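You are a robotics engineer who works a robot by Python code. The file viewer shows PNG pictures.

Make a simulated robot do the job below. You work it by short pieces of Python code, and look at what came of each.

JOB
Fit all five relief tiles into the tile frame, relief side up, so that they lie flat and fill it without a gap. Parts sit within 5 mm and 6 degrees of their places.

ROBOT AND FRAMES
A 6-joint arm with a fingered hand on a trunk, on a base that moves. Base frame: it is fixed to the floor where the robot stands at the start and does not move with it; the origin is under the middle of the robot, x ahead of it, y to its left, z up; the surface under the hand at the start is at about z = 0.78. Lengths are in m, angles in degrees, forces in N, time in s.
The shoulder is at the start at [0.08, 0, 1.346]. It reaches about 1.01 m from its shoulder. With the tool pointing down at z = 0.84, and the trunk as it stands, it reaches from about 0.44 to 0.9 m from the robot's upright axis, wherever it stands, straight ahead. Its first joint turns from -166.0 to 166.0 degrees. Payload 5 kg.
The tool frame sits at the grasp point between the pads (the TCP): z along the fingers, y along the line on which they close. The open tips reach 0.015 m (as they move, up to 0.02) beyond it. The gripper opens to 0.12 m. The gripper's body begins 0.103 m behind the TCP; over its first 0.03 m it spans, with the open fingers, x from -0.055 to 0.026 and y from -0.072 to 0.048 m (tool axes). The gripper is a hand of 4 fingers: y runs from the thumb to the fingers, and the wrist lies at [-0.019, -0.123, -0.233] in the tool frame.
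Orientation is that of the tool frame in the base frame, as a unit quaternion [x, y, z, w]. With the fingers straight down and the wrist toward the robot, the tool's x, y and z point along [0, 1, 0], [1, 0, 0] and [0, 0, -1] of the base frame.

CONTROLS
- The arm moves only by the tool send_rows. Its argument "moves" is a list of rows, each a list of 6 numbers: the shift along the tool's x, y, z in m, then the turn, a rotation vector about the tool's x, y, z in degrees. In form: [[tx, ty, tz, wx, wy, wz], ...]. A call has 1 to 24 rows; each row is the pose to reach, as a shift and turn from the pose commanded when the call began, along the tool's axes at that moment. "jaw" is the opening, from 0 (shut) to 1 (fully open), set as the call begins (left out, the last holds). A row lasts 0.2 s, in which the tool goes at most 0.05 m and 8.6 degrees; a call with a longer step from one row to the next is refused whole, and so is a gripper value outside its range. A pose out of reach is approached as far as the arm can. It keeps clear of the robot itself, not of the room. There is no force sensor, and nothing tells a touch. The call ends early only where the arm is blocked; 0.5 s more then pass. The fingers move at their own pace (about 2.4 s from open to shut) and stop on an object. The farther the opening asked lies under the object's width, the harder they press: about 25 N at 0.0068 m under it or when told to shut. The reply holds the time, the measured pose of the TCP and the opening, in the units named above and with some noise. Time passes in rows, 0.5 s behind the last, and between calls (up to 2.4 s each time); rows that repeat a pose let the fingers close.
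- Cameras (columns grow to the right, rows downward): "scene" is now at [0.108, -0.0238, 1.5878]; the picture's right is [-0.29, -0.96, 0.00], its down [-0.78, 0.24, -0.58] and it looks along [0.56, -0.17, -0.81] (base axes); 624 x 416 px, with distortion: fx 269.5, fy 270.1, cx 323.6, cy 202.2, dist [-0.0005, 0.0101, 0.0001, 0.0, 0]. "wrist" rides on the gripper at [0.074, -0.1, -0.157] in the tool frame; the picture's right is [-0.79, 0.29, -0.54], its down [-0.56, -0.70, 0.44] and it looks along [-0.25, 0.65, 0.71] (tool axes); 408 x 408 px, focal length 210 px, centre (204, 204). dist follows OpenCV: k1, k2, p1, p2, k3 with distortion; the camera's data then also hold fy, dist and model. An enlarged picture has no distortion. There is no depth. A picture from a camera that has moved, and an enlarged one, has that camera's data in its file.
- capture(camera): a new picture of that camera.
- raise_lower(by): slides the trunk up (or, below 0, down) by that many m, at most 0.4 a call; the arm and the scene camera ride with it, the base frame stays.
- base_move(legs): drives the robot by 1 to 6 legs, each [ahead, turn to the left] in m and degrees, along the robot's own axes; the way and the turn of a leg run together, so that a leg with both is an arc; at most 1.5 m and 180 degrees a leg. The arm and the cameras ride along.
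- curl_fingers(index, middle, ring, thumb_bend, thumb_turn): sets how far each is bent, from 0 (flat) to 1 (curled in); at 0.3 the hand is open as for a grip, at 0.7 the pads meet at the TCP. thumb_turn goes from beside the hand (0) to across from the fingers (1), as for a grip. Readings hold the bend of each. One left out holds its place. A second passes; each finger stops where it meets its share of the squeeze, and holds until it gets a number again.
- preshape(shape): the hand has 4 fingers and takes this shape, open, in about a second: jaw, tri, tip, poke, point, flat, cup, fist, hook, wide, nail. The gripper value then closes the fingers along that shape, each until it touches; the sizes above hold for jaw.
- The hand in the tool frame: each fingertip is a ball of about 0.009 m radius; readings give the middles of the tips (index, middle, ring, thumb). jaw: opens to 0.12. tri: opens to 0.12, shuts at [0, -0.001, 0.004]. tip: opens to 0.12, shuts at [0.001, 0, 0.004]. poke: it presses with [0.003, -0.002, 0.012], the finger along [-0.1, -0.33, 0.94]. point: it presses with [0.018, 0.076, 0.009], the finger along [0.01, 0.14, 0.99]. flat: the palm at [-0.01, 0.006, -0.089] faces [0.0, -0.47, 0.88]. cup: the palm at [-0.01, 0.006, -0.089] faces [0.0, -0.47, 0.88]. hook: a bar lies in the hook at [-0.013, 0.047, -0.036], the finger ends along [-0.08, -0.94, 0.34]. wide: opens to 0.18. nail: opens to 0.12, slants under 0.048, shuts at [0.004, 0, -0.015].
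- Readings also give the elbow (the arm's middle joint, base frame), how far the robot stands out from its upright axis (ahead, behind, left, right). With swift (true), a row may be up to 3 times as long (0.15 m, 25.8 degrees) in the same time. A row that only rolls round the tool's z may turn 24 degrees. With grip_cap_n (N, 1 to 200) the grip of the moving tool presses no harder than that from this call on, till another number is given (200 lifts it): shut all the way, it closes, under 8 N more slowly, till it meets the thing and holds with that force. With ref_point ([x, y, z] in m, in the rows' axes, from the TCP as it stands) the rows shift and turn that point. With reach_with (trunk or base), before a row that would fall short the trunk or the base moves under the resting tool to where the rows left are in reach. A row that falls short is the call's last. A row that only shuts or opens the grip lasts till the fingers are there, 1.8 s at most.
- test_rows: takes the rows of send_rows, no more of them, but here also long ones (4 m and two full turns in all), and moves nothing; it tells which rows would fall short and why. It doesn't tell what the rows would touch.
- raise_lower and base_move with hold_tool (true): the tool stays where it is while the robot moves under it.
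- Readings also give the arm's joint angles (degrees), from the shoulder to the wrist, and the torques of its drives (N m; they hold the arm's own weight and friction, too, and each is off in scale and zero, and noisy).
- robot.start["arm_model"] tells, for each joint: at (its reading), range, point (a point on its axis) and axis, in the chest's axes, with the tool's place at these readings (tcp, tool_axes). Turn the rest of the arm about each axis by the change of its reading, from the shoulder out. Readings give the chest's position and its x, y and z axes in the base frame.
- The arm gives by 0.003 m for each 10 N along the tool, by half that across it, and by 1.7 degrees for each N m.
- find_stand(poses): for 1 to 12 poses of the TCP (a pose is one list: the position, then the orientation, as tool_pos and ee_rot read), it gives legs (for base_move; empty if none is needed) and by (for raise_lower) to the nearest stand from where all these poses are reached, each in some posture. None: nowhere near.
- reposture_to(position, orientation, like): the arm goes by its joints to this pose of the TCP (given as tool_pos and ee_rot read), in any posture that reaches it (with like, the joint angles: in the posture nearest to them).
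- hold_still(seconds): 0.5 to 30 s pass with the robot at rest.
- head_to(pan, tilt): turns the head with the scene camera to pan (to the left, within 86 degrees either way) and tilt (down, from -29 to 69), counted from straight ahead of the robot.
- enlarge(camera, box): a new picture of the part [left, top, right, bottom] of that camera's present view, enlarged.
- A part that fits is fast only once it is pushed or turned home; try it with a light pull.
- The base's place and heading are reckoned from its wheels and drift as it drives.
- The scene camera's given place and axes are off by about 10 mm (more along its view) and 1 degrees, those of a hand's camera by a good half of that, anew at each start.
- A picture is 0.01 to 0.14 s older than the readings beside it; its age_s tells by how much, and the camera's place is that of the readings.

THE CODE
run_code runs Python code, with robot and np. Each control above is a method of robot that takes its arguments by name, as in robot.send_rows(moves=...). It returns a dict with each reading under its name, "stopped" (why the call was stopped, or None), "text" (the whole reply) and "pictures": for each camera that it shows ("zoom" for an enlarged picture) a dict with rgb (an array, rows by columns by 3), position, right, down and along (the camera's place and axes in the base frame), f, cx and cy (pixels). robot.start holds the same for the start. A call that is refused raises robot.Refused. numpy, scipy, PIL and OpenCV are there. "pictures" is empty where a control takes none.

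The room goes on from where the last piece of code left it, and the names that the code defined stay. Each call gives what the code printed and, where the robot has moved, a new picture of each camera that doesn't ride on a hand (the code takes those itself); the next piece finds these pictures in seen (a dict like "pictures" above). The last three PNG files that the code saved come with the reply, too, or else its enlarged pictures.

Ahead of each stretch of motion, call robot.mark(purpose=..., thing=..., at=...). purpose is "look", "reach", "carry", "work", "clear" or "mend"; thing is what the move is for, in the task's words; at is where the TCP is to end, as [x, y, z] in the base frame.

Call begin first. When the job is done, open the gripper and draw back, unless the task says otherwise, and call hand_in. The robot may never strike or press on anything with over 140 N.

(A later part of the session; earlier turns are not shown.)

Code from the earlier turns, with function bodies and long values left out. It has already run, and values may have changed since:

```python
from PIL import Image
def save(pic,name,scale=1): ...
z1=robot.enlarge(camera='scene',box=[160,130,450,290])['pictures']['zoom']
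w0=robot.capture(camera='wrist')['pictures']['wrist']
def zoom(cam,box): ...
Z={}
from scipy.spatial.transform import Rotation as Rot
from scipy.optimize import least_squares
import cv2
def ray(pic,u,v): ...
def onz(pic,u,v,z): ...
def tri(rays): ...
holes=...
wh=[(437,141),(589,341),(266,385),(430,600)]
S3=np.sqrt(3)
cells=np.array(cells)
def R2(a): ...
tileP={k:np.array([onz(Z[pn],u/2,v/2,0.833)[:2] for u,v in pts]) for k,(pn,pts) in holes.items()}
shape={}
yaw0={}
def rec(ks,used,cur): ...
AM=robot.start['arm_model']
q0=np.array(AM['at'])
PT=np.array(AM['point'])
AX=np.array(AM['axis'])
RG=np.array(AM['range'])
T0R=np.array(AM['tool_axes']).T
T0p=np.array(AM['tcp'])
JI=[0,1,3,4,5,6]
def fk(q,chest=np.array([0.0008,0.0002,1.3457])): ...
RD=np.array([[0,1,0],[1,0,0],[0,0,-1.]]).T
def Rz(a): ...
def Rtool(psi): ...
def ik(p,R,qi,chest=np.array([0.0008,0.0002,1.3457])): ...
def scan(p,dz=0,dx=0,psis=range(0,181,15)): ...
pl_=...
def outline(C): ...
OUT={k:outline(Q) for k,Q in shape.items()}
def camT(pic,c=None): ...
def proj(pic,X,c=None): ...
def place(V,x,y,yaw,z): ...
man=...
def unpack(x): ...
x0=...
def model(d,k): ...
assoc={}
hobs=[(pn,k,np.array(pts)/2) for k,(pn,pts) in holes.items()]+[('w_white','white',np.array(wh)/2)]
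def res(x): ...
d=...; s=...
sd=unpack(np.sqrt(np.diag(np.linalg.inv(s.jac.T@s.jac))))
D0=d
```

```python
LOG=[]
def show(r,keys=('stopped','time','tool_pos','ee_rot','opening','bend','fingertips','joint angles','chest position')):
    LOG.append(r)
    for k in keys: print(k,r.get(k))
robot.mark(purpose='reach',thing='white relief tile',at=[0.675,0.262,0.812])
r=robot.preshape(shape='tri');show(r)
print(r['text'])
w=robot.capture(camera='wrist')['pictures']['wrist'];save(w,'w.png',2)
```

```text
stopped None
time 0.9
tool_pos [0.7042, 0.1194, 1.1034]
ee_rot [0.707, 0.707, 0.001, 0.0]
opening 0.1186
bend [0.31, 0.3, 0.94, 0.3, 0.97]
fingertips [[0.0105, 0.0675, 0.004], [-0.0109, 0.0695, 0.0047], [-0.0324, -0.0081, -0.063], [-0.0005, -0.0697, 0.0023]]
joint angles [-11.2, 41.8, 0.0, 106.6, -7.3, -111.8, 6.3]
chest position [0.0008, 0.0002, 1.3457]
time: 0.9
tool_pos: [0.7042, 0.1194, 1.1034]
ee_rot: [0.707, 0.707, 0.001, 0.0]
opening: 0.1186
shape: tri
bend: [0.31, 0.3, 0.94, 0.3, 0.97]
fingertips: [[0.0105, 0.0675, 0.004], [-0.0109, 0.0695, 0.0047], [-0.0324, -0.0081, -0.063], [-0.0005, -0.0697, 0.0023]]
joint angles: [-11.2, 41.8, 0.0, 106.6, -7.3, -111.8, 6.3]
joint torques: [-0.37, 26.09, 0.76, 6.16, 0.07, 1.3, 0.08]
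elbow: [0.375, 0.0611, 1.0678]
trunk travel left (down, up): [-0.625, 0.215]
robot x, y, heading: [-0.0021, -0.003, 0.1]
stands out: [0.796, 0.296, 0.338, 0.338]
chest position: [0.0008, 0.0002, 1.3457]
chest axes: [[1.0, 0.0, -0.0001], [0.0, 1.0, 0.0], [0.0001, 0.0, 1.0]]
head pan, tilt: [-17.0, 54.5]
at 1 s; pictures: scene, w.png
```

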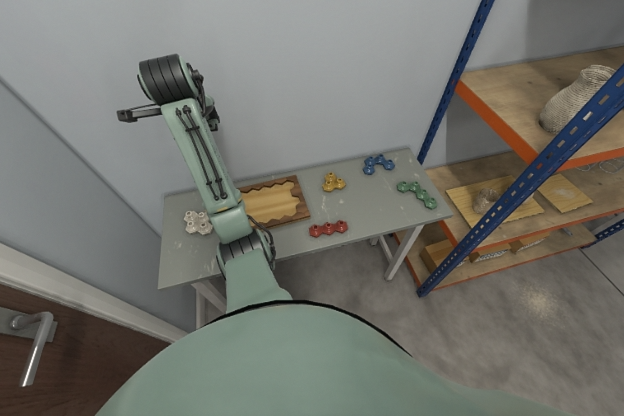

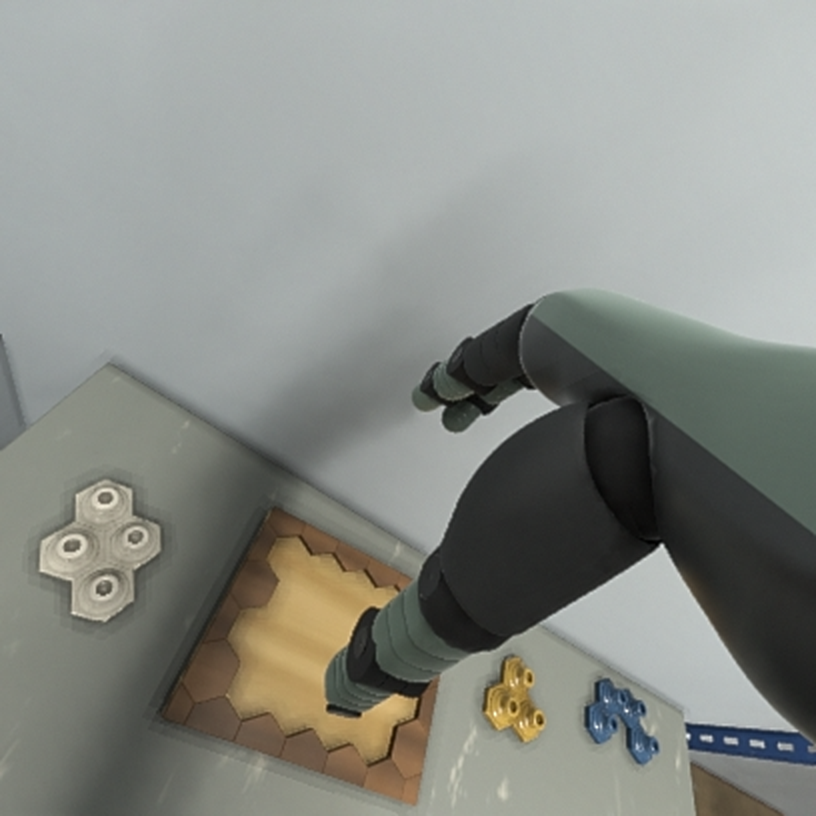

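```python
from scipy.spatial.transform import Slerp
from scipy.interpolate import PchipInterpolator
CMD={'p':np.array([0.7043,0.1194,1.1034]),'R':RD.copy()}
def rows_for(poses):
    return [list(np.r_[CMD['R'].T@(p-CMD['p']),np.degrees(Rot.from_matrix(CMD['R'].T@R).as_rotvec())]) for p,R in poses]
def path(way,vmax=0.042,wmax=7.5,nmin=2,ramp=0.3):
    # way: list of (p,R) after the present command; smooth curve with eased ends
    P=np.array([CMD['p']]+[w[0] for w in way]);Rs=Rot.from_matrix([CMD['R']]+[w[1] for w in way])
    seg=np.maximum(np.linalg.norm(np.diff(P,axis=0),axis=1)/vmax,np.degrees((Rs[1:]*Rs[:-1].inv()).magnitude())/wmax)+1e-6
    u=np.r_[0,np.cumsum(seg)]
    fp=PchipInterpolator(u,P);sl=Slerp(u,Rs)
    uu=np.linspace(0,u[-1],600);PP=fp(uu);RR=sl(np.clip(uu,0,u[-1]))
    ds=np.maximum(np.linalg.norm(np.diff(PP,axis=0),axis=1)/vmax,np.degrees((RR[1:]*RR[:-1].inv()).magnitude())/wmax)+1e-9
    sarr=np.r_[0,np.cumsum(ds)];L=sarr[-1]
    n=max(nmin,int(np.ceil(L+min(L*0.6,2.5))))
    ra=min(0.5,2.5/n)
    tt=np.linspace(0,1,2001);v=np.minimum(1,np.minimum(tt,1-tt)/ra);cs=np.r_[0,np.cumsum((v[1:]+v[:-1])/2)];cs/=cs[-1]
    us=np.interp(np.interp(np.arange(1,n+1)/n,tt,cs)*L,sarr,uu);us=np.clip(us,0,u[-1]);us[-1]=u[-1]
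    return [(fp(a),sl(a).as_matrix()) for a in us]
def meas(r): return np.array(r['tool_pos']),Rot.from_quat(r['ee_rot']).as_matrix()
def send(poses,**kw):
    global last
    rows=[[float(a) for a in x] for x in rows_for(poses)]
    r=robot.send_rows(moves=rows,**kw);LOG.append(r);last=r
    CMD['p'],CMD['R']=np.array(poses[-1][0]),np.array(poses[-1][1])
    p,R=meas(r)
    print('n',len(rows),'stopped',r['stopped'],'t',r['time'],'pos',p,'err mm',((p-CMD['p'])*1000).round(1),'rot err',np.degrees(Rot.from_matrix(R@CMD['R'].T).as_rotvec()).round(2),'open',r['opening'])
    print(' q',r['joint angles'],'chest',r['chest position'],'tips',r['fingertips'])
    return r
def test(poses):
    r=robot.test_rows(moves=[[float(a) for a in x] for x in rows_for(poses)]);print(r['text']);return r
def knob(d,k,i): return place(shape[k]*d['p'],*d[k],d['zt']+d['H'])[i]
K=knob(D0,'red',1);print(K)
tgt=np.array([K[0],K[1],0.885])
ps=path([(np.array([0.59,-0.10,0.965]),Rtool(-4)),(tgt,Rtool(-5.2))])
q=q0
for p,R in ps:
    q,e=ik(p,R,q);print(p,q.round(0),round(e,2))
test(ps)
```

```text
[ 0.5429 -0.176   0.8154]
[0.7012 0.1129 1.1007] [ -11.   41.    0.  108.   -7. -112.    6.] 0.0
[0.692  0.0935 1.092 ] [  -9.   39.    0.  110.   -6. -112.    5.] 0.0
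[0.6774 0.0635 1.0771] [  -6.   36.    0.  114.   -4. -112.    4.] 0.0
[0.6619 0.0327 1.06  ] [  -2.   32.    0.  117.   -2. -112.    2.] 0.0
[0.6464 0.0026 1.0414] [   2.   29.    0.  119.   -0. -111.    0.] 0.0
[ 0.6309 -0.0266  1.0217] [   5.   25.    0.  121.    2. -109.   -2.] 0.0
[ 0.6154 -0.0551  1.0009] [   9.   22.    0.  122.    4. -107.   -4.] 0.0
[ 0.5999 -0.0828  0.9792] [  13.   18.    0.  123.    6. -105.   -6.] 0.0
[ 0.5843 -0.1098  0.9565] [  18.   15.    0.  123.    8. -102.   -9.] 0.0
[ 0.569  -0.1351  0.9318] [ 22.  12.   0. 122.  10. -98. -12.] 0.0
[ 0.5548 -0.1577  0.9068] [ 25.   9.   0. 121.  12. -95. -16.] 0.0
[ 0.5458 -0.1714  0.8905] [ 28.   8.   0. 120.  13. -93. -18.] 0.0
[ 0.5429 -0.176   0.885 ] [ 29.   7.   0. 119.  14. -92. -19.] 0.0
every row is in reach
fingertips at the last pose, as now bent (base frame): [[0.612, -0.172, 0.882], [0.611, -0.194, 0.881], [0.532, -0.209, 0.949], [0.473, -0.17, 0.884]]
at 1 s; pictures: scene
```

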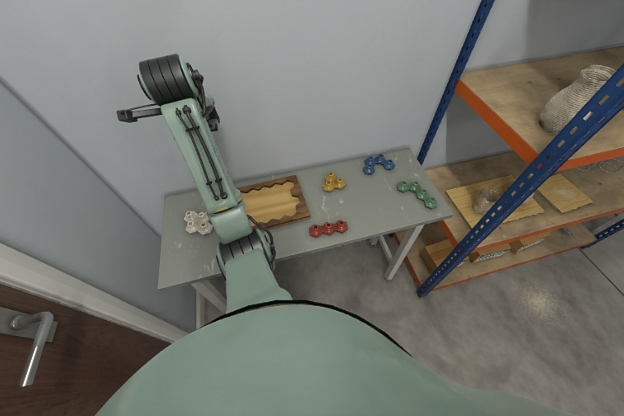

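```python
def snap(name,cam,box):
    r=robot.enlarge(camera=cam,box=[float(b) for b in box]);Z[name]=r['pictures']['zoom'];Z[name]['cam']=cam
    Z[name]['tool']=(np.array(last['tool_pos']),Rot.from_quat(last['ee_rot']).as_matrix());return Z[name]
last=LOG[-1]
snap('w0_yb','wrist',[235,300,340,405]);snap('w0_frame','wrist',[70,245,230,405])
robot.mark(purpose='reach',thing='red relief tile',at=[float(K[0]),float(K[1]),0.815])
r=send(ps,jaw=0.26)
w=robot.capture(camera='wrist');print(w.keys());w=w['pictures']['wrist'];save(w,'w.png',2)
```

```text
n 13 stopped None t 4.0 pos [ 0.5415 -0.1766  0.8865] err mm [-1.4 -0.6  1.5] rot err [-0.08 -0.08  0.42] open 0.0283
 q [28.7, 7.2, 0.0, 119.4, 14.0, -91.8, -18.9] chest [0.0007, -0.0, 1.3457] tips [[0.0112, 0.0231, 0.0049], [-0.0121, 0.0236, 0.0047], [-0.0327, -0.0079, -0.0652], [-0.0013, -0.0256, 0.0038]]
dict_keys(['stopped', 'text', 'taken', 'pictures'])
at 4 s; pictures: scene, w.png
```

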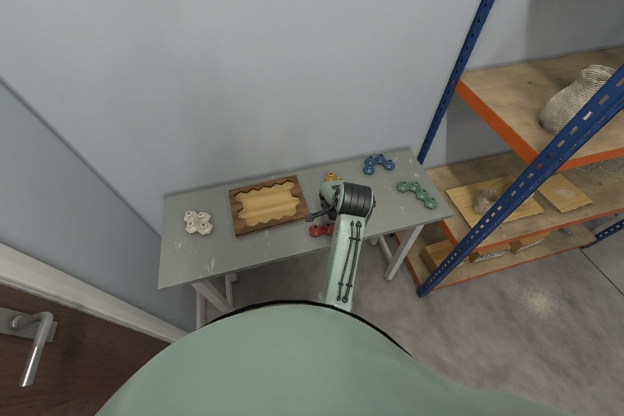

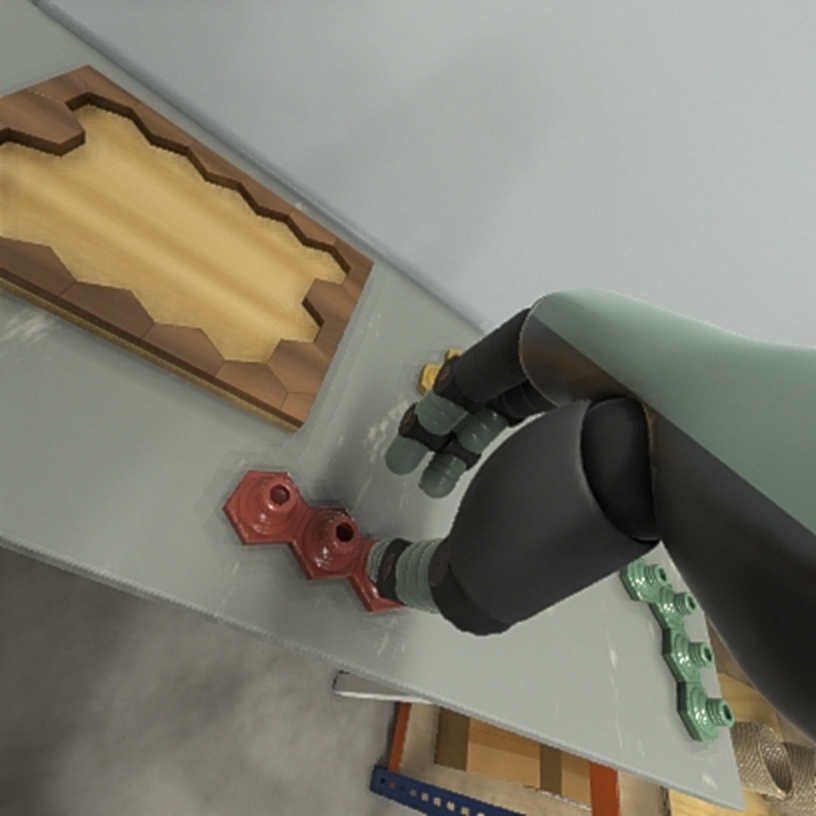

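```python
snap('s1_frame','scene',[218,170,322,239])
snap('w1_red','wrist',[105,215,215,325])
snap('w1_frame','wrist',[0,25,195,220])
snap('w1_green','wrist',[290,275,390,375])
for k in ['s1_frame','w1_red','w1_frame','w1_green']:
    print(k,Z[k]['position'],Z[k]['along'],Z[k]['right'],Z[k]['age_s'])
for i in range(4):
    c=robot.capture(camera='wrist');p=c['pictures']['wrist'];print(p['position'],p['along'],p['right'],c['text'],c['taken'])
for k in ['s1_frame','w1_red','w1_frame']: save(Z[k],k+'.png',2)
```

```text
s1_frame [ 0.1078 -0.0239  1.5878] [ 0.5558 -0.1701 -0.8137] [-0.2927 -0.9562 -0.0001] 0.029
w1_red [ 0.449  -0.0948  1.0434] [ 0.6311 -0.3089 -0.7116] [ 0.2178 -0.8099  0.5447] 0.037
w1_frame [ 0.449  -0.0948  1.0434] [ 0.6311 -0.3089 -0.7116] [ 0.2178 -0.8099  0.5447] 0.037
w1_green [ 0.449  -0.0948  1.0434] [ 0.6311 -0.3089 -0.7116] [ 0.2178 -0.8099  0.5447] 0.037
[ 0.449  -0.0948  1.0434] [ 0.6311 -0.3089 -0.7116] [ 0.2178 -0.8099  0.5447] taken 
[ 0.449  -0.0948  1.0434] [ 0.6311 -0.3089 -0.7116] [ 0.2178 -0.8099  0.5447] taken 
[ 0.449  -0.0948  1.0434] [ 0.6311 -0.3089 -0.7116] [ 0.2178 -0.8099  0.5447] taken 
[ 0.449  -0.0948  1.0434] [ 0.6311 -0.3089 -0.7116] [ 0.2178 -0.8099  0.5447] taken
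at 4 s; pictures: s1_frame.png, w1_red.png, w1_frame.png
```

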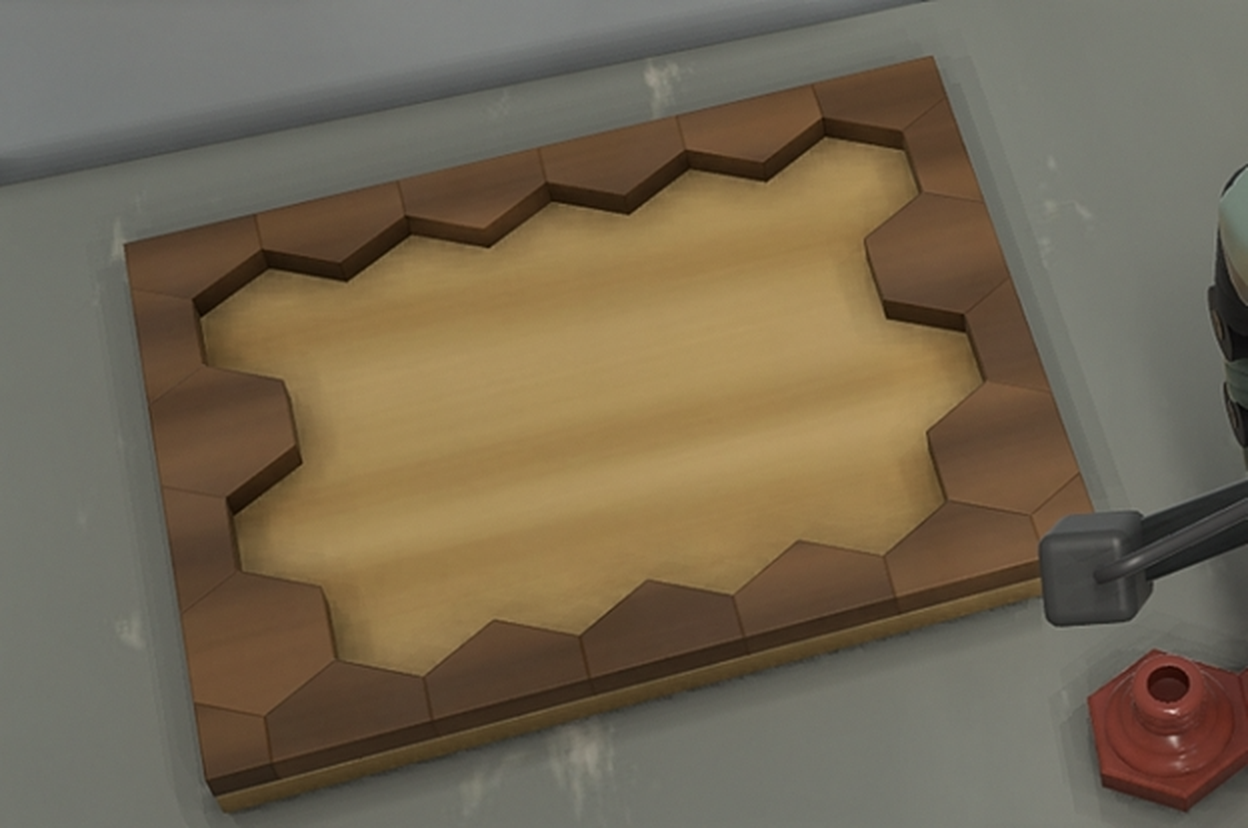

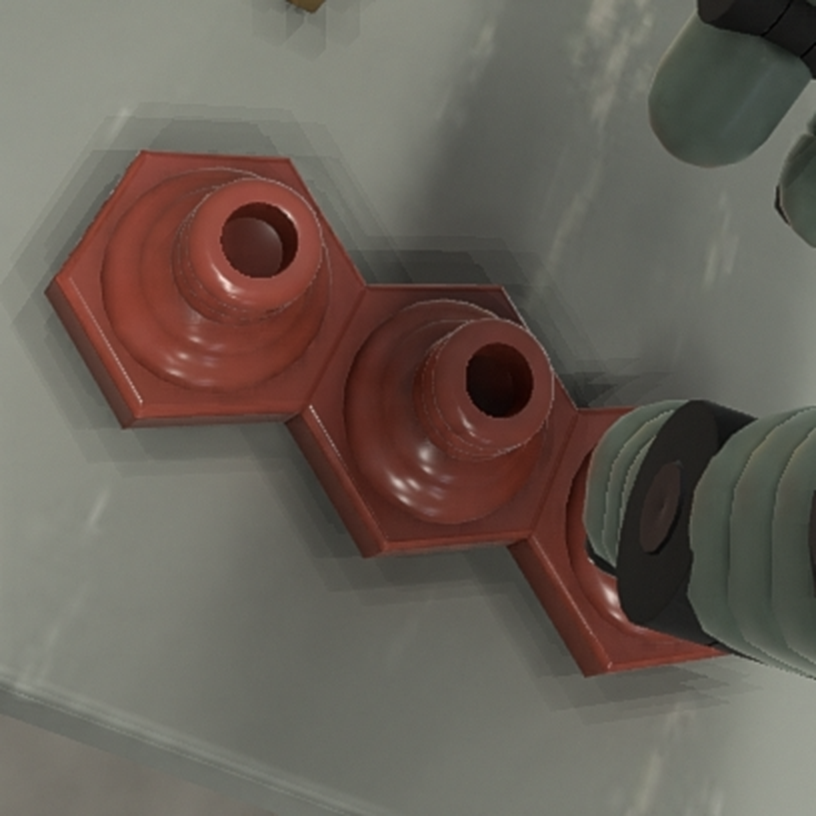

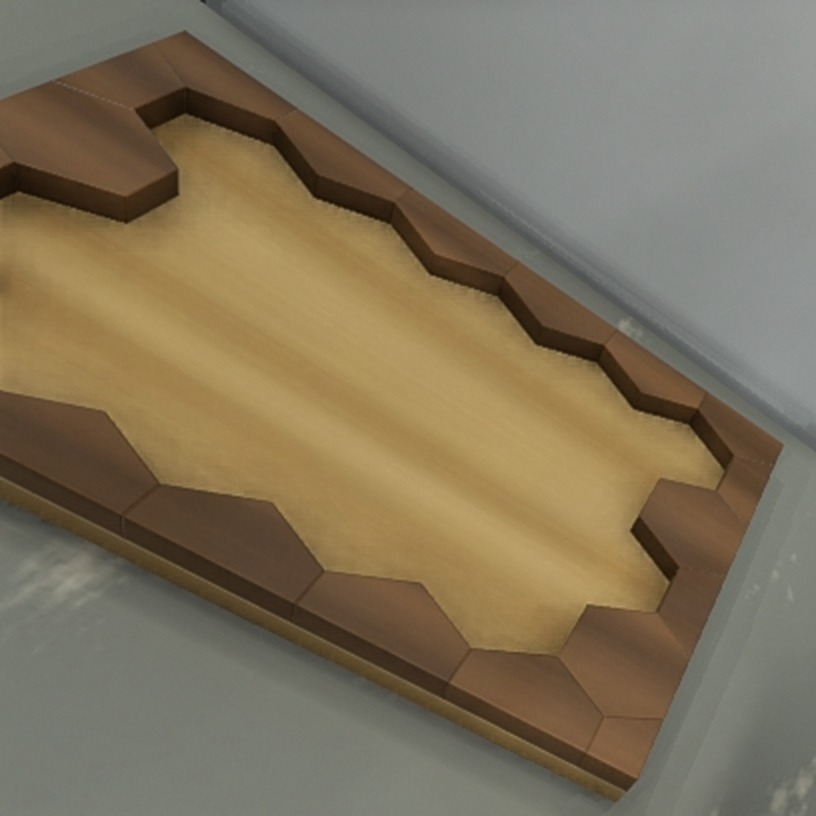

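```python
from scipy.ndimage import map_coordinates,gaussian_filter
from PIL import ImageDraw
for k in Z:
    Z[k].setdefault('cam','scene' if k[0]=='s' else 'wrist')
G={'cs':D0['cs'].copy(),'cw':D0['cw'].copy(),'p':np.array([0.044]),'gf':np.array([0.0003]),'zf':np.array([0.805]),'db':np.array([0.008]),
   'frame':D0['frame'].copy(),'ext':np.array([0.0945,-0.0945,0.125,-0.125]),'zt':np.array([0.786]),'t':np.array([0.008]),'gt':np.array([0.0007]),'gb':np.array([0.0005]),'H':np.array([0.0295]),'rh':np.array([0.0053]),'rc':np.array([0.018])}
for k in shape: G[k+'_T']=D0[k].copy()
PRI={'cs':(np.zeros(6),np.r_[[0.012]*3,[0.008]*3]),'cw':(np.zeros(6),np.r_[[0.007]*3,[0.004]*3])}
def pose_of(g,key):
    # key 'red_T' on table, 'red_F*' on frame floor, otherwise 6-dof [x,y,yaw,z,rx,ry]
    v=g[key]
    if len(v)==3:
        z=g['zt'][0] if '_T' in key else g['zf'][0]-g['db'][0]
        return Rz(v[2]),np.array([v[0],v[1],z])
    return Rot.from_rotvec(np.radians([v[4],v[5],0])).as_matrix()@Rz(v[2]),np.array([v[0],v[1],v[3]])
# sample arrays: columns  L(2) lattice part, O(2) offset dir, T(2) tangent, N(2) outward normal, type
TY={'top':0,'bot':1,'hole':2,'cone':3}
def tile_samples(k,ne=5,nh=28):
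    V,O,N=OUT[k];S=[]
    for i in range(len(V)):
        j=(i+1)%len(V);T=(V[j]-V[i])*S3
        for f in np.linspace(.15,.85,ne):
            for ty in(0,1): S.append(np.r_[V[i]*(1-f)+V[j]*f,-N[i],T,N[i],ty])
    for c in shape[k]:
        for a in np.linspace(0,2*np.pi,nh,endpoint=False):
            n=np.array([np.cos(a),np.sin(a)]);S.append(np.r_[c,n,-n[1],n[0],n,2])
    return np.array(S)
def tile_pts(g,key,S):
    ty=S[:,8].astype(int)
    off=np.array([g['gt'][0],g['gb'][0],g['rh'][0],g['rc'][0]])[ty];z=np.array([g['t'][0],0,g['H'][0],g['t'][0]])[ty]
    L=np.c_[S[:,:2]*g['p'][0]+S[:,2:4]*off[:,None],z];R,o=pose_of(g,key)
    return L@R.T+o,np.c_[S[:,4:6],0*z]@R.T,np.c_[S[:,6:8],0*z]@R.T
def frame_samples(ne=5):
    V,O,N=OUT['frame'];S=[]
    for i in range(len(V)):
        j=(i+1)%len(V);T=(V[j]-V[i])*S3
        for f in np.linspace(.15,.85,ne):
            for ty in(0,1): S.append(np.r_[V[i]*(1-f)+V[j]*f,N[i],T,-N[i],ty])
    for e,(n,hl) in enumerate([((1,0),2.7),((-1,0),2.7),((0,1),2.0),((0,-1),2.0)]):
        n=np.array(n);T=np.array([-n[1],n[0]])
        for f in np.linspace(-hl,hl,24): S.append(np.r_[T*f,np.abs(n),T,n,2+e])
    return np.array(S)
def frame_pts(g,key,S):
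    ty=S[:,8].astype(int)
    off=np.r_[g['gf'],g['gf'],g['ext']][ty];z=np.where(ty==1,g['zf'][0]-g['db'][0],g['zf'][0])
    L=np.c_[S[:,:2]*g['p'][0]+S[:,2:4]*off[:,None],z];R=Rz(g[key][2]);o=np.r_[g[key][:2],0]
    return L@R.T+o,np.c_[S[:,4:6],0*z]@R.T,np.c_[S[:,6:8],0*z]@R.T
SM={k:tile_samples(k) for k in shape};SM['frame']=frame_samples()
def pts_of(g,key,S): return frame_pts(g,key,S) if key.startswith('frame') else tile_pts(g,key,S)
def corr(g,pn):
    c=g['cs'] if Z[pn]['cam']=='scene' else g['cw']
    vk='v_'+pn.split('_')[0]
    return c+g[vk] if vk in g else c
def knob_r(z): return np.interp(z,[0.008,0.012,0.016,0.019,0.027,0.030],[0.0185,0.015,0.011,0.0102,0.0102,0.008])
def occluded(g,X,o,keys):
    occ=np.zeros(len(X),bool)
    for key in keys:
        if key.startswith('frame'):
            R=Rz(g[key][2]);t=np.r_[g[key][:2],0];Xl=(X-t)@R;ol=(o-t)@R;zf=g['zf'][0]
            f=(zf-Xl[:,2])/(ol[2]-Xl[:,2]);Y=(Xl+f[:,None]*(ol-Xl))[:,:2]
            e=g['ext'];ins=(Y[:,0]<e[0])&(Y[:,0]>e[1])&(Y[:,1]<e[2])&(Y[:,1]>e[3])
            hd=hexdist(Y,cells*g['p'][0]);occ|=(Xl[:,2]<zf-0.001)&ins&(hd>g['p'][0]/2)
            continue
        k=key.split('_')[0];R,t=pose_of(g,key);Xl=(X-t)@R;ol=(o-t)@R;C=shape[k]*g['p'][0]
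        for z in np.linspace(0.009,0.030,12):
            f=(z-Xl[:,2])/(ol[2]-Xl[:,2]);Y=(Xl+f[:,None]*(ol-Xl))[:,:2]
            occ|=(Xl[:,2]<z-0.0015)&(Xl[:,2]<0.025)&(np.linalg.norm(Y[:,None]-C[None],axis=2).min(1)<knob_r(z)+0.0008)
        for z in (0.004,0.008):
            f=(z-Xl[:,2])/(ol[2]-Xl[:,2]);Y=(Xl+f[:,None]*(ol-Xl))[:,:2]
            occ|=(Xl[:,2]<z-0.002)&(hexdist(Y,C)<g['p'][0]/2-0.0003)
    return occ
HN=np.array([R2(30+60*k)@[1,0] for k in range(3)])
def hexdist(Y,C): return np.abs((Y[:,None]-C[None])@HN.T).max(2).min(1)
def measure(g,pn,key,scene_keys,w=4,mask=None,types=None,thr=4):
    pic=Z[pn];c=corr(g,pn);S=SM[key.split('_')[0]];X,T,N=pts_of(g,key,S);R,o=camT(pic,c)
    vd=o-X;dist=np.linalg.norm(vd,axis=1);vd/=dist[:,None];fc=(vd*N).sum(1);ty=S[:,8]
    if key.startswith('frame'): ok=np.where(ty==1,fc>0.2,np.where(ty==0,(fc<0)|(fc>0.2),fc<0))
    else: ok=np.where(ty==0,fc<-0.03,np.where(ty==1,fc>0.2,True))
    if types is not None: ok&=np.isin(ty,types)
    ok&=~occluded(g,X,o,scene_keys);ok&=((X-o)@R)[:,2]>0.03
    uv=proj(pic,X,c);tt=proj(pic,X+T*1e-4,c)-uv;tt/=np.linalg.norm(tt,axis=1)[:,None];n=np.c_[-tt[:,1],tt[:,0]]
    Hh,Ww=pic['rgb'].shape[:2];ok&=(uv[:,0]>w+3)&(uv[:,0]<Ww-w-3)&(uv[:,1]>w+3)&(uv[:,1]<Hh-w-3)
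    m=pic.get('mask') if mask is None else mask
    if m is not None:
        ii=np.clip(uv.astype(int),0,[Ww-1,Hh-1]);ok&=~m[ii[:,1],ii[:,0]]
    if 'sm' not in pic: pic['sm']=gaussian_filter(pic['rgb'].astype(float),(0.6,0.6,0))
    idx=np.where(ok)[0]
    if len(idx)==0: return None
    s_=np.arange(-w-1,w+1.01,0.25);prof=0
    for a in(-1,0,1):
        Pp=uv[idx,None]+n[idx,None]*s_[None,:,None]+tt[idx,None]*a
        prof=prof+np.stack([map_coordinates(pic['sm'][...,ch],[Pp[...,1]-.5,Pp[...,0]-.5],order=1,mode='nearest') for ch in range(3)],-1)/3
    gr=np.linalg.norm(prof[:,4:]-prof[:,:-4],axis=2);ss=s_[2:-2]
    sc=gr*np.exp(-0.5*(ss/(w*0.9))**2);j=np.clip(sc.argmax(1),2,len(ss)-3);ar=np.arange(len(j))
    for _ in range(3):
        j=np.clip(j+(gr[ar,j+1]>gr[ar,j]).astype(int)-(gr[ar,j-1]>gr[ar,j]).astype(int),2,len(ss)-3)
    a,b,cc=gr[ar,j-2],gr[ar,j],gr[ar,j+2];off=ss[j]+0.5*np.clip(0.5*(a-cc)/np.minimum(a-2*b+cc,-1e-6),-1,1)
    good=(b>thr)&(np.abs(off)<w)
    idx=idx[good]
    return dict(pn=pn,key=key,S=S[idx],n=n[idx],m=uv[idx]+n[idx]*off[good,None])
def oresid(g,ob):
    X,_,_=pts_of(g,ob['key'],ob['S']);return ((proj(Z[ob['pn']],X,corr(g,ob['pn']))-ob['m'])*ob['n']).sum(1)
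def solve(g,obs,free,pri=PRI,sig=0.5,extra=None):
    obs=[o for o in obs if o is not None and len(o['S'])]
    sz=np.cumsum([0]+[len(g[k]) for k in free])
    def mk(x):
        h=dict(g)
        for i,k in enumerate(free):h[k]=x[sz[i]:sz[i+1]]
        return h
    def f(x):
        h=mk(x);r=np.concatenate([oresid(h,o) for o in obs])/sig
        r=np.sign(r)*np.sqrt(np.log1p(r*r)) 
        ex=[(h[k]-pri[k][0])/pri[k][1] for k in free if k in pri]+(extra(h) if extra else [])
        return np.concatenate([r]+ex)
    s=least_squares(f,np.concatenate([g[k] for k in free]),x_scale='jac',max_nfev=25)
    h=mk(s.x);sd=np.sqrt(np.diag(np.linalg.pinv(s.jac.T@s.jac,rcond=1e-15)))
    return h,{k:sd[sz[i]:sz[i+1]] for i,k in enumerate(free)}
def overlay(g,pn,obs,name,sc=2,keys=()):
    pic=Z[pn];im=Image.fromarray(pic['rgb']).resize((pic['rgb'].shape[1]*sc,pic['rgb'].shape[0]*sc),Image.LANCZOS);dr=ImageDraw.Draw(im)
    for key in keys:
        X,_,_=pts_of(g,key,SM[key.split('_')[0]])
        for u,v in proj(pic,X,corr(g,pn))*sc: dr.ellipse([u-1,v-1,u+1,v+1],fill=(255,0,255))
    for ob in obs:
        if ob is None or ob['pn']!=pn: continue
        X,_,_=pts_of(g,ob['key'],ob['S']);uv=proj(pic,X,corr(g,pn))*sc
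        for (u,v),r in zip(uv,oresid(g,ob)): dr.ellipse([u-1.2,v-1.2,u+1.2,v+1.2],fill=(0,255,255) if abs(r)<0.8 else (255,0,0))
    if name: im.save(name)
    return im
for pn,ks in [('w1_red',['red_T']),('w1_frame',['frame']),('s1_frame',['frame'])]: overlay(G,pn,[],pn+'.png',keys=ks)
```

```text
at 4 s; pictures: w1_red.png, w1_frame.png, s1_frame.png
```

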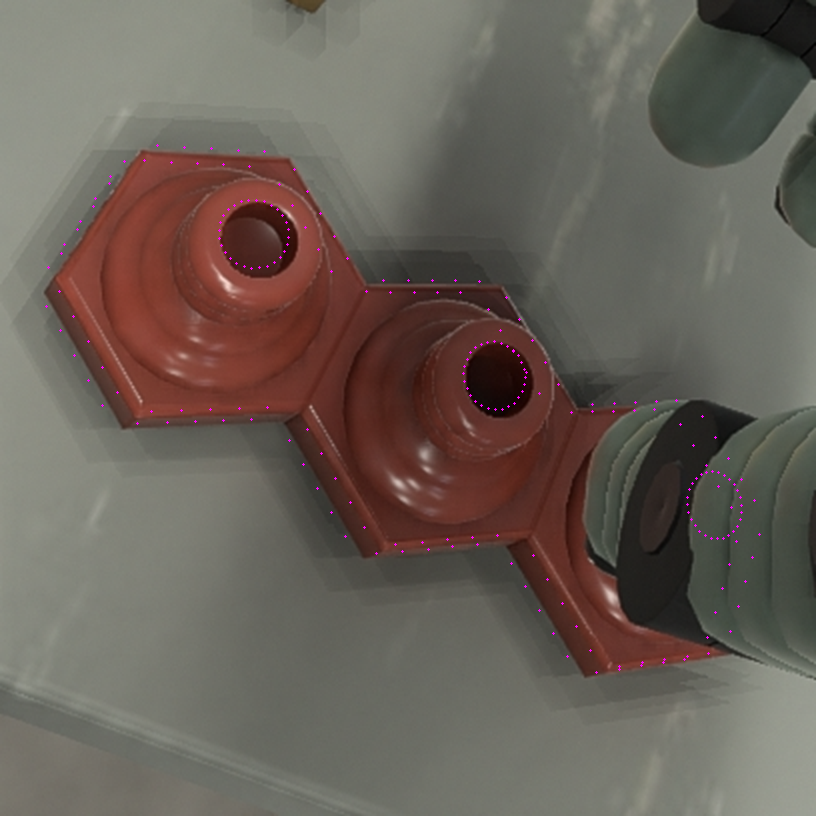

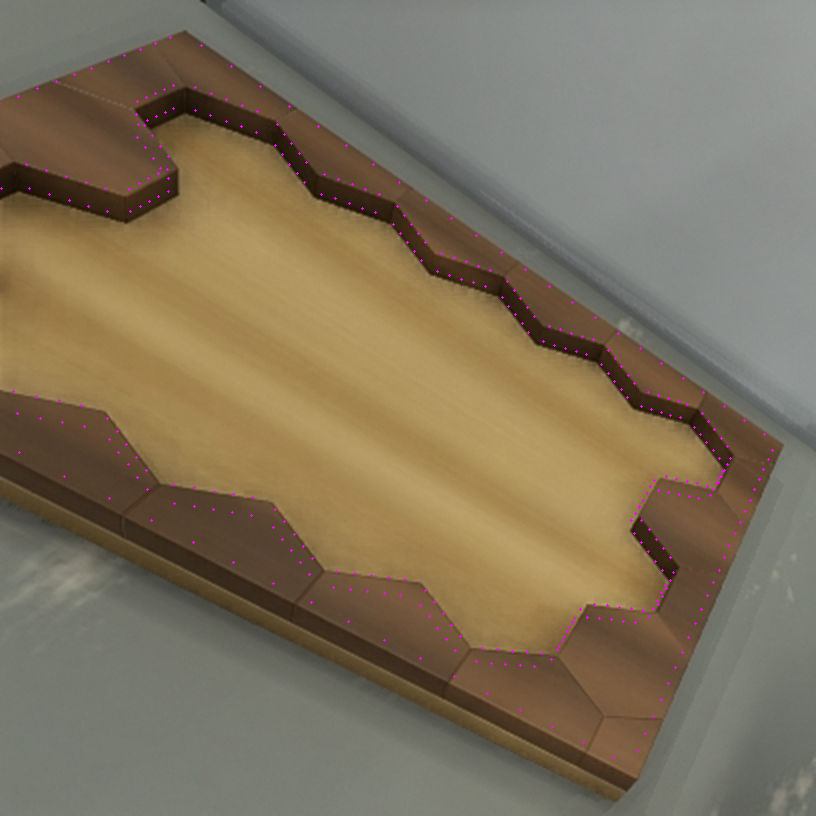

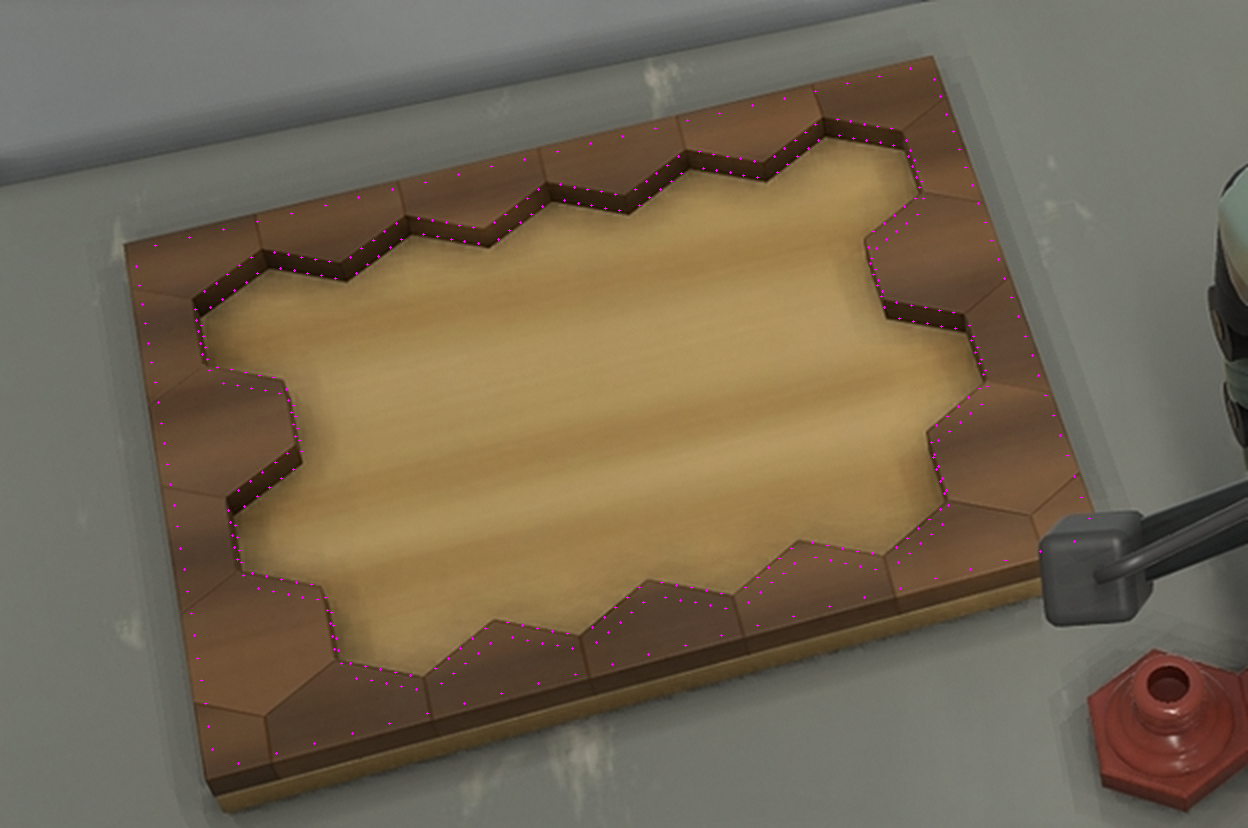

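```python
Z['w0_white']=Z['w_white']
HAND_OPEN=np.array([(322,715),(322,660),(355,605),(415,570),(445,490),(480,455),(405,410),(420,360),(460,335),(535,295),(590,283),(816,340),(816,745),(750,690),(660,552),(505,650),(430,700),(365,725)])/2
HAND_SHUT=np.array([(360,565),(368,535),(430,520),(415,495),(380,465),(400,405),(450,350),(535,295),(590,283),(816,340),(816,745),(750,690),(660,552),(505,640),(460,640),(400,615),(372,595)])/2
def handmask(pn,poly):
    pic=Z[pn];uv=(poly-204)/209.7*pic['f']+[pic['cx'],pic['cy']]
    m=np.zeros(pic['rgb'].shape[:2],np.uint8);cv2.fillPoly(m,[uv.round().astype(np.int32)],1);pic['mask']=m>0
for pn in ['w0_yb','w0_frame']: handmask(pn,HAND_OPEN)
for pn in ['w1_red','w1_frame','w1_green']: handmask(pn,HAND_SHUT)
def polymask(pn,poly):
    m=np.zeros(Z[pn]['rgb'].shape[:2],np.uint8);cv2.fillPoly(m,[(np.array(poly)/2).astype(np.int32)],1);Z[pn]['mask']=m>0
polymask('s1_frame',[(1030,500),(1248,470),(1248,640),(1030,640)])
polymask('s_white',[(610,0),(1248,0),(1248,828),(790,828),(810,640),(745,440),(610,200)])
G['ext']=np.array([0.097,-0.097,0.127,-0.127]);G['rh'][0]=0.0058
VP=np.r_[[0.001]*3,[0.0004]*3]
for v in['w0','w1']: G['v_'+v]=np.zeros(6);PRI['v_'+v]=(np.zeros(6),VP)
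VIEWS=[('s1_frame','frame'),('w0_frame','frame'),('w1_frame','frame'),('w0_white','white_T'),('s_white','white_T'),('s_yr','red_T'),('s_yr','yellow_T'),('s_bg','blue_T'),('s_bg','green_T'),('w1_red','red_T'),('w1_green','green_T'),('w0_yb','yellow_T'),('w0_yb','blue_T')]
FREE=['cs','cw','p','gf','zf','db','frame','ext','zt','t','gt','gb','H','rh','v_w0','v_w1']+[k+'_T' for k in shape]
import time;t0=time.time()
for w_,sg in[(7,2),(5,1),(3,0.5),(2.5,0.4)]:
    OBS=[measure(G,pn,key,[key],w=w_) for pn,key in VIEWS]
    G,SD=solve(G,OBS,FREE,sig=sg)
print(time.time()-t0)
for o in OBS:
    r=oresid(G,o);print(o['pn'],o['key'],len(r),np.median(np.abs(r)).round(2),(np.abs(r)<0.8).mean().round(2))
for k in FREE:print(k,np.round(G[k],5).tolist(),np.round(SD[k],5).tolist())
for pn in['w1_red','w1_frame','s_bg']: overlay(G,pn,OBS,pn+'.png')
```

```text
17.225659608840942
s1_frame frame 250 0.08 1.0
w0_frame frame 166 0.13 0.95
w1_frame frame 246 0.09 1.0
w0_white white_T 152 0.11 1.0
s_white white_T 151 0.11 0.91
s_yr red_T 149 0.09 0.98
s_yr yellow_T 126 0.13 0.98
s_bg blue_T 186 0.09 0.96
s_bg green_T 185 0.1 0.91
w1_red red_T 86 0.12 0.93
w1_green green_T 151 0.16 0.9
w0_yb yellow_T 123 0.2 0.92
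w0_yb blue_T 172 0.24 0.99
cs [0.00802, 0.00082, -0.01717, 0.00096, 0.00384, 0.00064] [0.00044, 0.00126, 0.00165, 0.00336, 0.0035, 0.00347]
cw [0.00268, 0.00073, 0.00629, 0.00173, -0.00157, 0.00091] [0.00128, 0.00122, 0.00163, 0.00352, 0.00356, 0.00354]
p [0.04396] [7e-05]
gf [0.0005] [3e-05]
zf [0.80569] [0.00366]
db [0.00961] [5e-05]
frame [0.69945, 0.00055, 1.84204] [0.00362, 0.00374, 0.11768]
ext [0.09793, -0.09793, 0.12786, -0.12785] [0.00018, 0.00018, 0.00022, 0.00022]
zt [0.78431] [0.00367]
t [0.01009] [0.0001]
gt [0.0007] [3e-05]
gb [0.00159] [6e-05]
H [0.03104] [9e-05]
rh [0.00586] [1e-05]
v_w0 [-0.00074, 0.00101, -0.00019, -0.00016, -3e-05, 0.00015] [0.00077, 0.00073, 0.00072, 0.00035, 0.0004, 0.00036]
v_w1 [0.00079, -0.001, 0.00031, 0.00017, 2e-05, -0.00015] [0.00077, 0.00073, 0.00072, 0.00034, 0.0004, 0.00036]
white_T [0.6892, 0.24396, -22.70341] [0.00354, 0.00368, 0.11921]
yellow_T [0.73442, -0.25256, 1.51602] [0.00378, 0.00387, 0.13487]
red_T [0.54535, -0.17779, -5.06408] [0.00361, 0.00366, 0.1217]
blue_T [0.77962, -0.45538, 0.921] [0.00397, 0.00403, 0.12441]
green_T [0.60114, -0.5431, -15.95527] [0.00394, 0.00392, 0.1224]
at 4 s; pictures: w1_red.png, w1_frame.png, s_bg.png
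```

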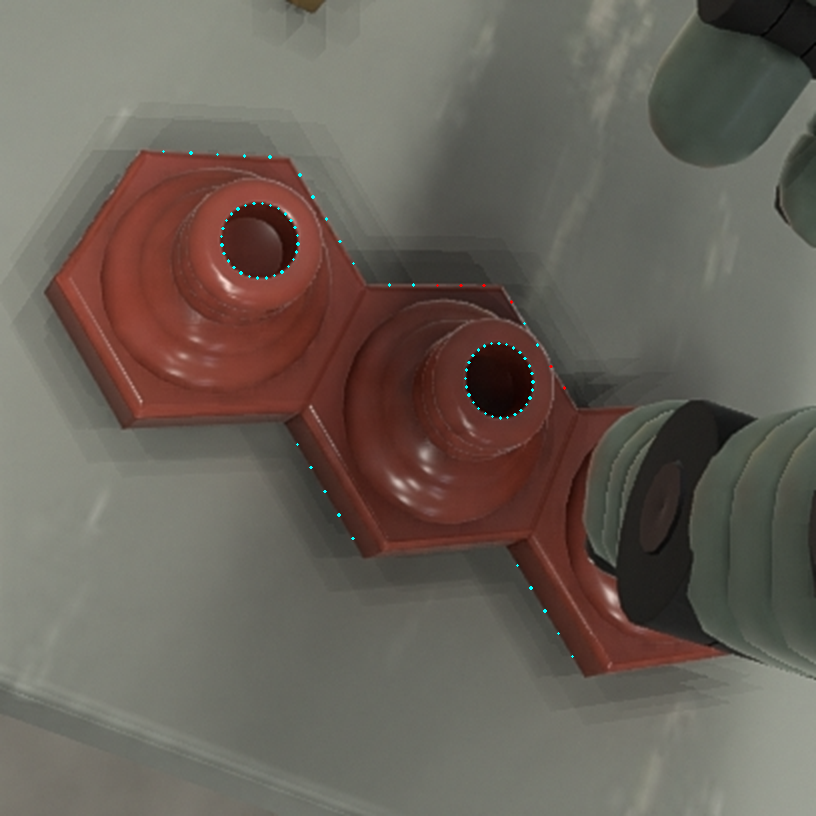

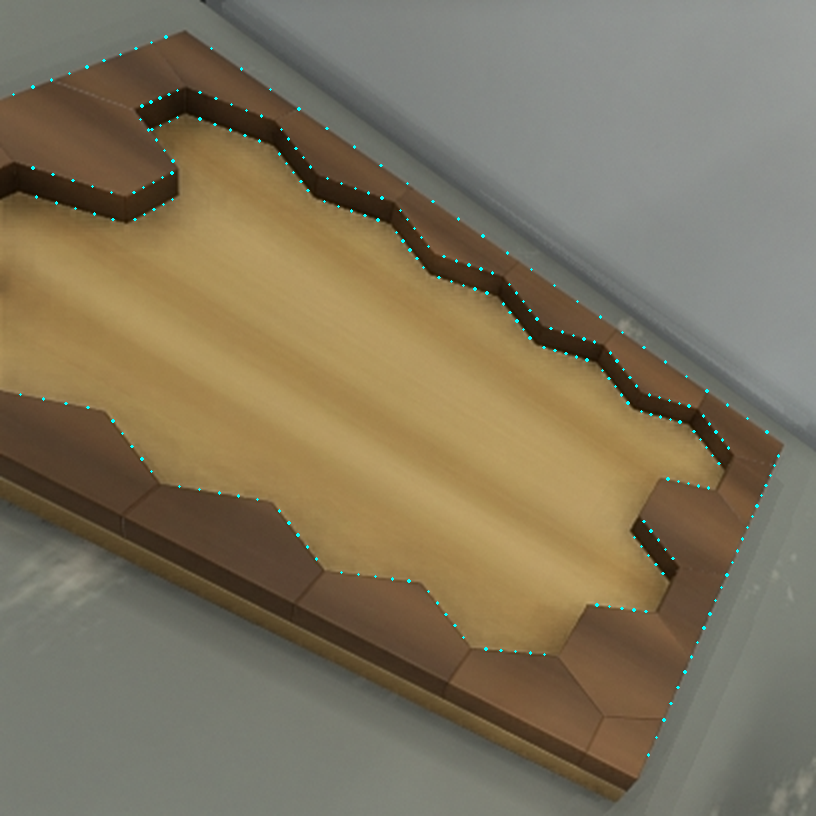

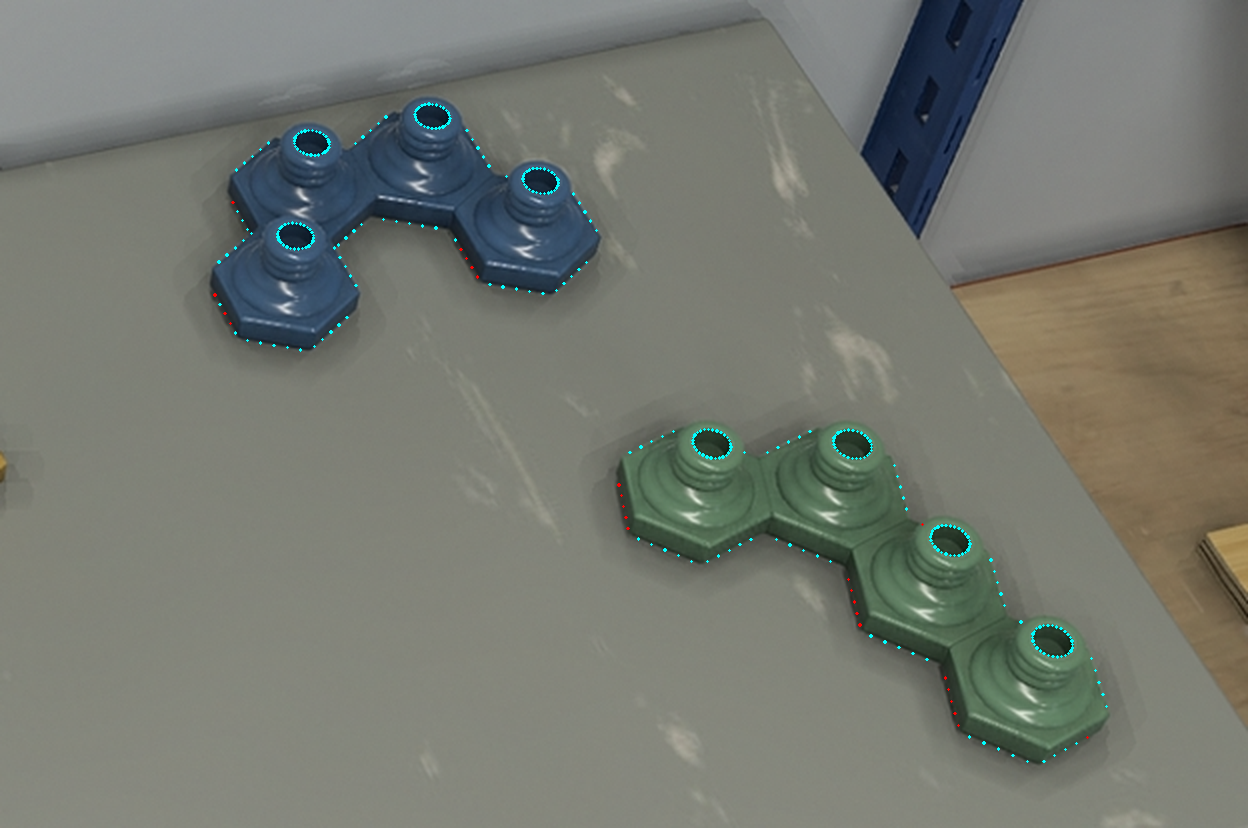

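```python
snap('w1_tips','wrist',[170,195,270,295])
pic=Z['w1_tips'];tp,tR=pic['tool']
def sphere_outline(pic,c,C,r):
    R,o=camT(pic,c);v=C-o;D=np.linalg.norm(v);v/=D;a=np.cross(v,[0,0,1.]);a/=np.linalg.norm(a);b=np.cross(v,a)
    th=np.linspace(0,2*np.pi,60);rr=r*np.sqrt(1-(r/D)**2)
    return proj(pic,C-v*r*r/D+rr*(np.outer(np.cos(th),a)+np.outer(np.sin(th),b)),c)
im=Image.fromarray(pic['rgb']).resize((1224,1224),Image.LANCZOS);dr=ImageDraw.Draw(im)
for i in(0,1,3):
    C=tp+tR@np.array(last['fingertips'][i])
    for u,v in sphere_outline(pic,corr(G,'w1_tips'),C,0.009)*3: dr.ellipse([u-1.5,v-1.5,u+1.5,v+1.5],fill=(255,0,255))
im.save('tips.png')
for pn,rd in[('w0_frame',LOG[0]),('w1_tips',last)]:
    R,o=camT(Z[pn]);p_,R_=meas(rd);print(R_.T@(o-p_),Rot.from_matrix(R_.T@R).as_rotvec(degrees=True))
    print('fk',fk(np.array(rd['joint angles']),np.array(rd['chest position']))[0],p_)
```

```text
[ 0.0731 -0.0992 -0.1587] [-34.7875  47.9858 140.479 ]
fk [0.705  0.1186 1.1043] [0.7042 0.1194 1.1034]
[ 0.0736 -0.0988 -0.1571] [-35.0098  48.1675 140.6488]
fk [ 0.5432 -0.1767  0.8856] [ 0.5415 -0.1766  0.8865]
at 4 s; pictures: tips.png
```

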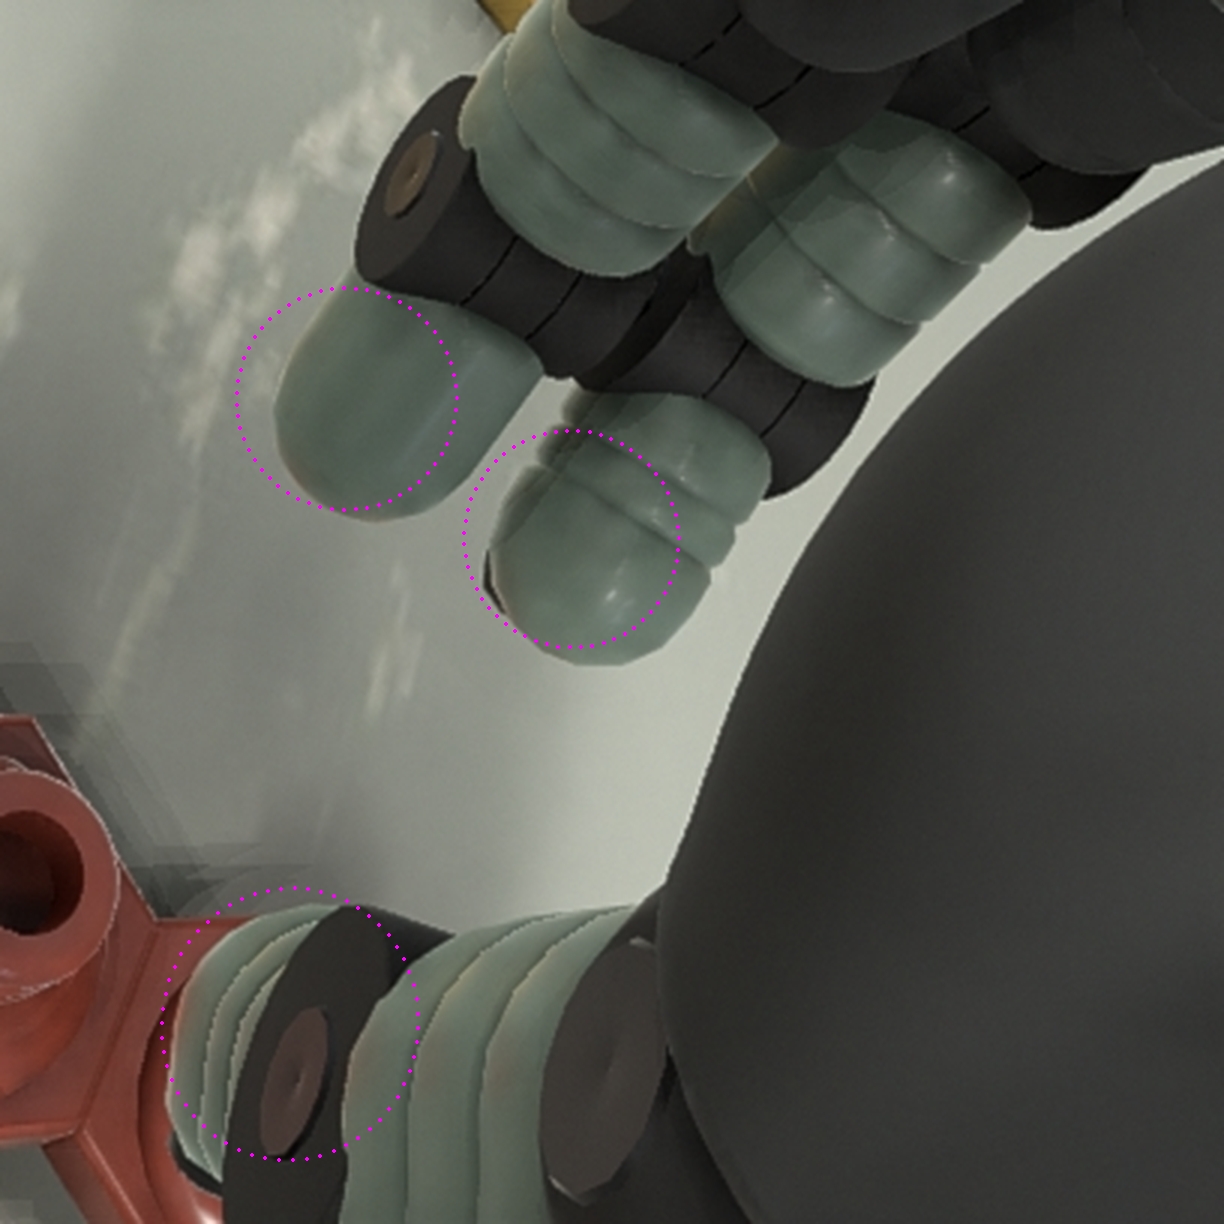

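```python
z1['cam']='scene';Z['s0_all']=z1
def crop_overlay(pic,c,centres,box,sc,name,r=0.009):
    im=Image.fromarray(pic['rgb']).crop(box);im=im.resize((im.width*sc,im.height*sc),Image.BICUBIC);dr=ImageDraw.Draw(im)
    for C in centres:
        print(name,(proj(pic,C,c)[0]-box[:2])*sc)
        for u,v in (sphere_outline(pic,c,C,r)[::2]-box[:2])*sc: dr.ellipse([u-1,v-1,u+1,v+1],fill=(255,0,255))
    im.save(name)
p_,R_=meas(robot.start)
tips0=[p_+R_@np.array(t) for t in robot.start['fingertips']]
crop_overlay(z1,G['cs'],tips0,(80,0,150,50),12,'a.png')
tips1=[p_+R_@np.array(t) for t in LOG[0]['fingertips']]
crop_overlay(Z['w0_frame'],corr(G,'w0_frame'),[tips1[3]],(215,160,345,310),6,'b.png')
crop_overlay(w0,corr(G,'w0_frame'),tips0[:3],(195,170,275,235),10,'c.png')
```

```text
a.png [ 95.7531 398.419 ]
a.png [315.3968 353.7589]
a.png [511.5758 282.2417]
a.png [ 208.1516 1263.9598]
b.png [296.4757 397.7162]
c.png [172.9878 286.8636]
c.png [324.9755 385.3905]
c.png [490.6993 469.7091]
at 4 s; pictures: a.png, b.png, c.png
```

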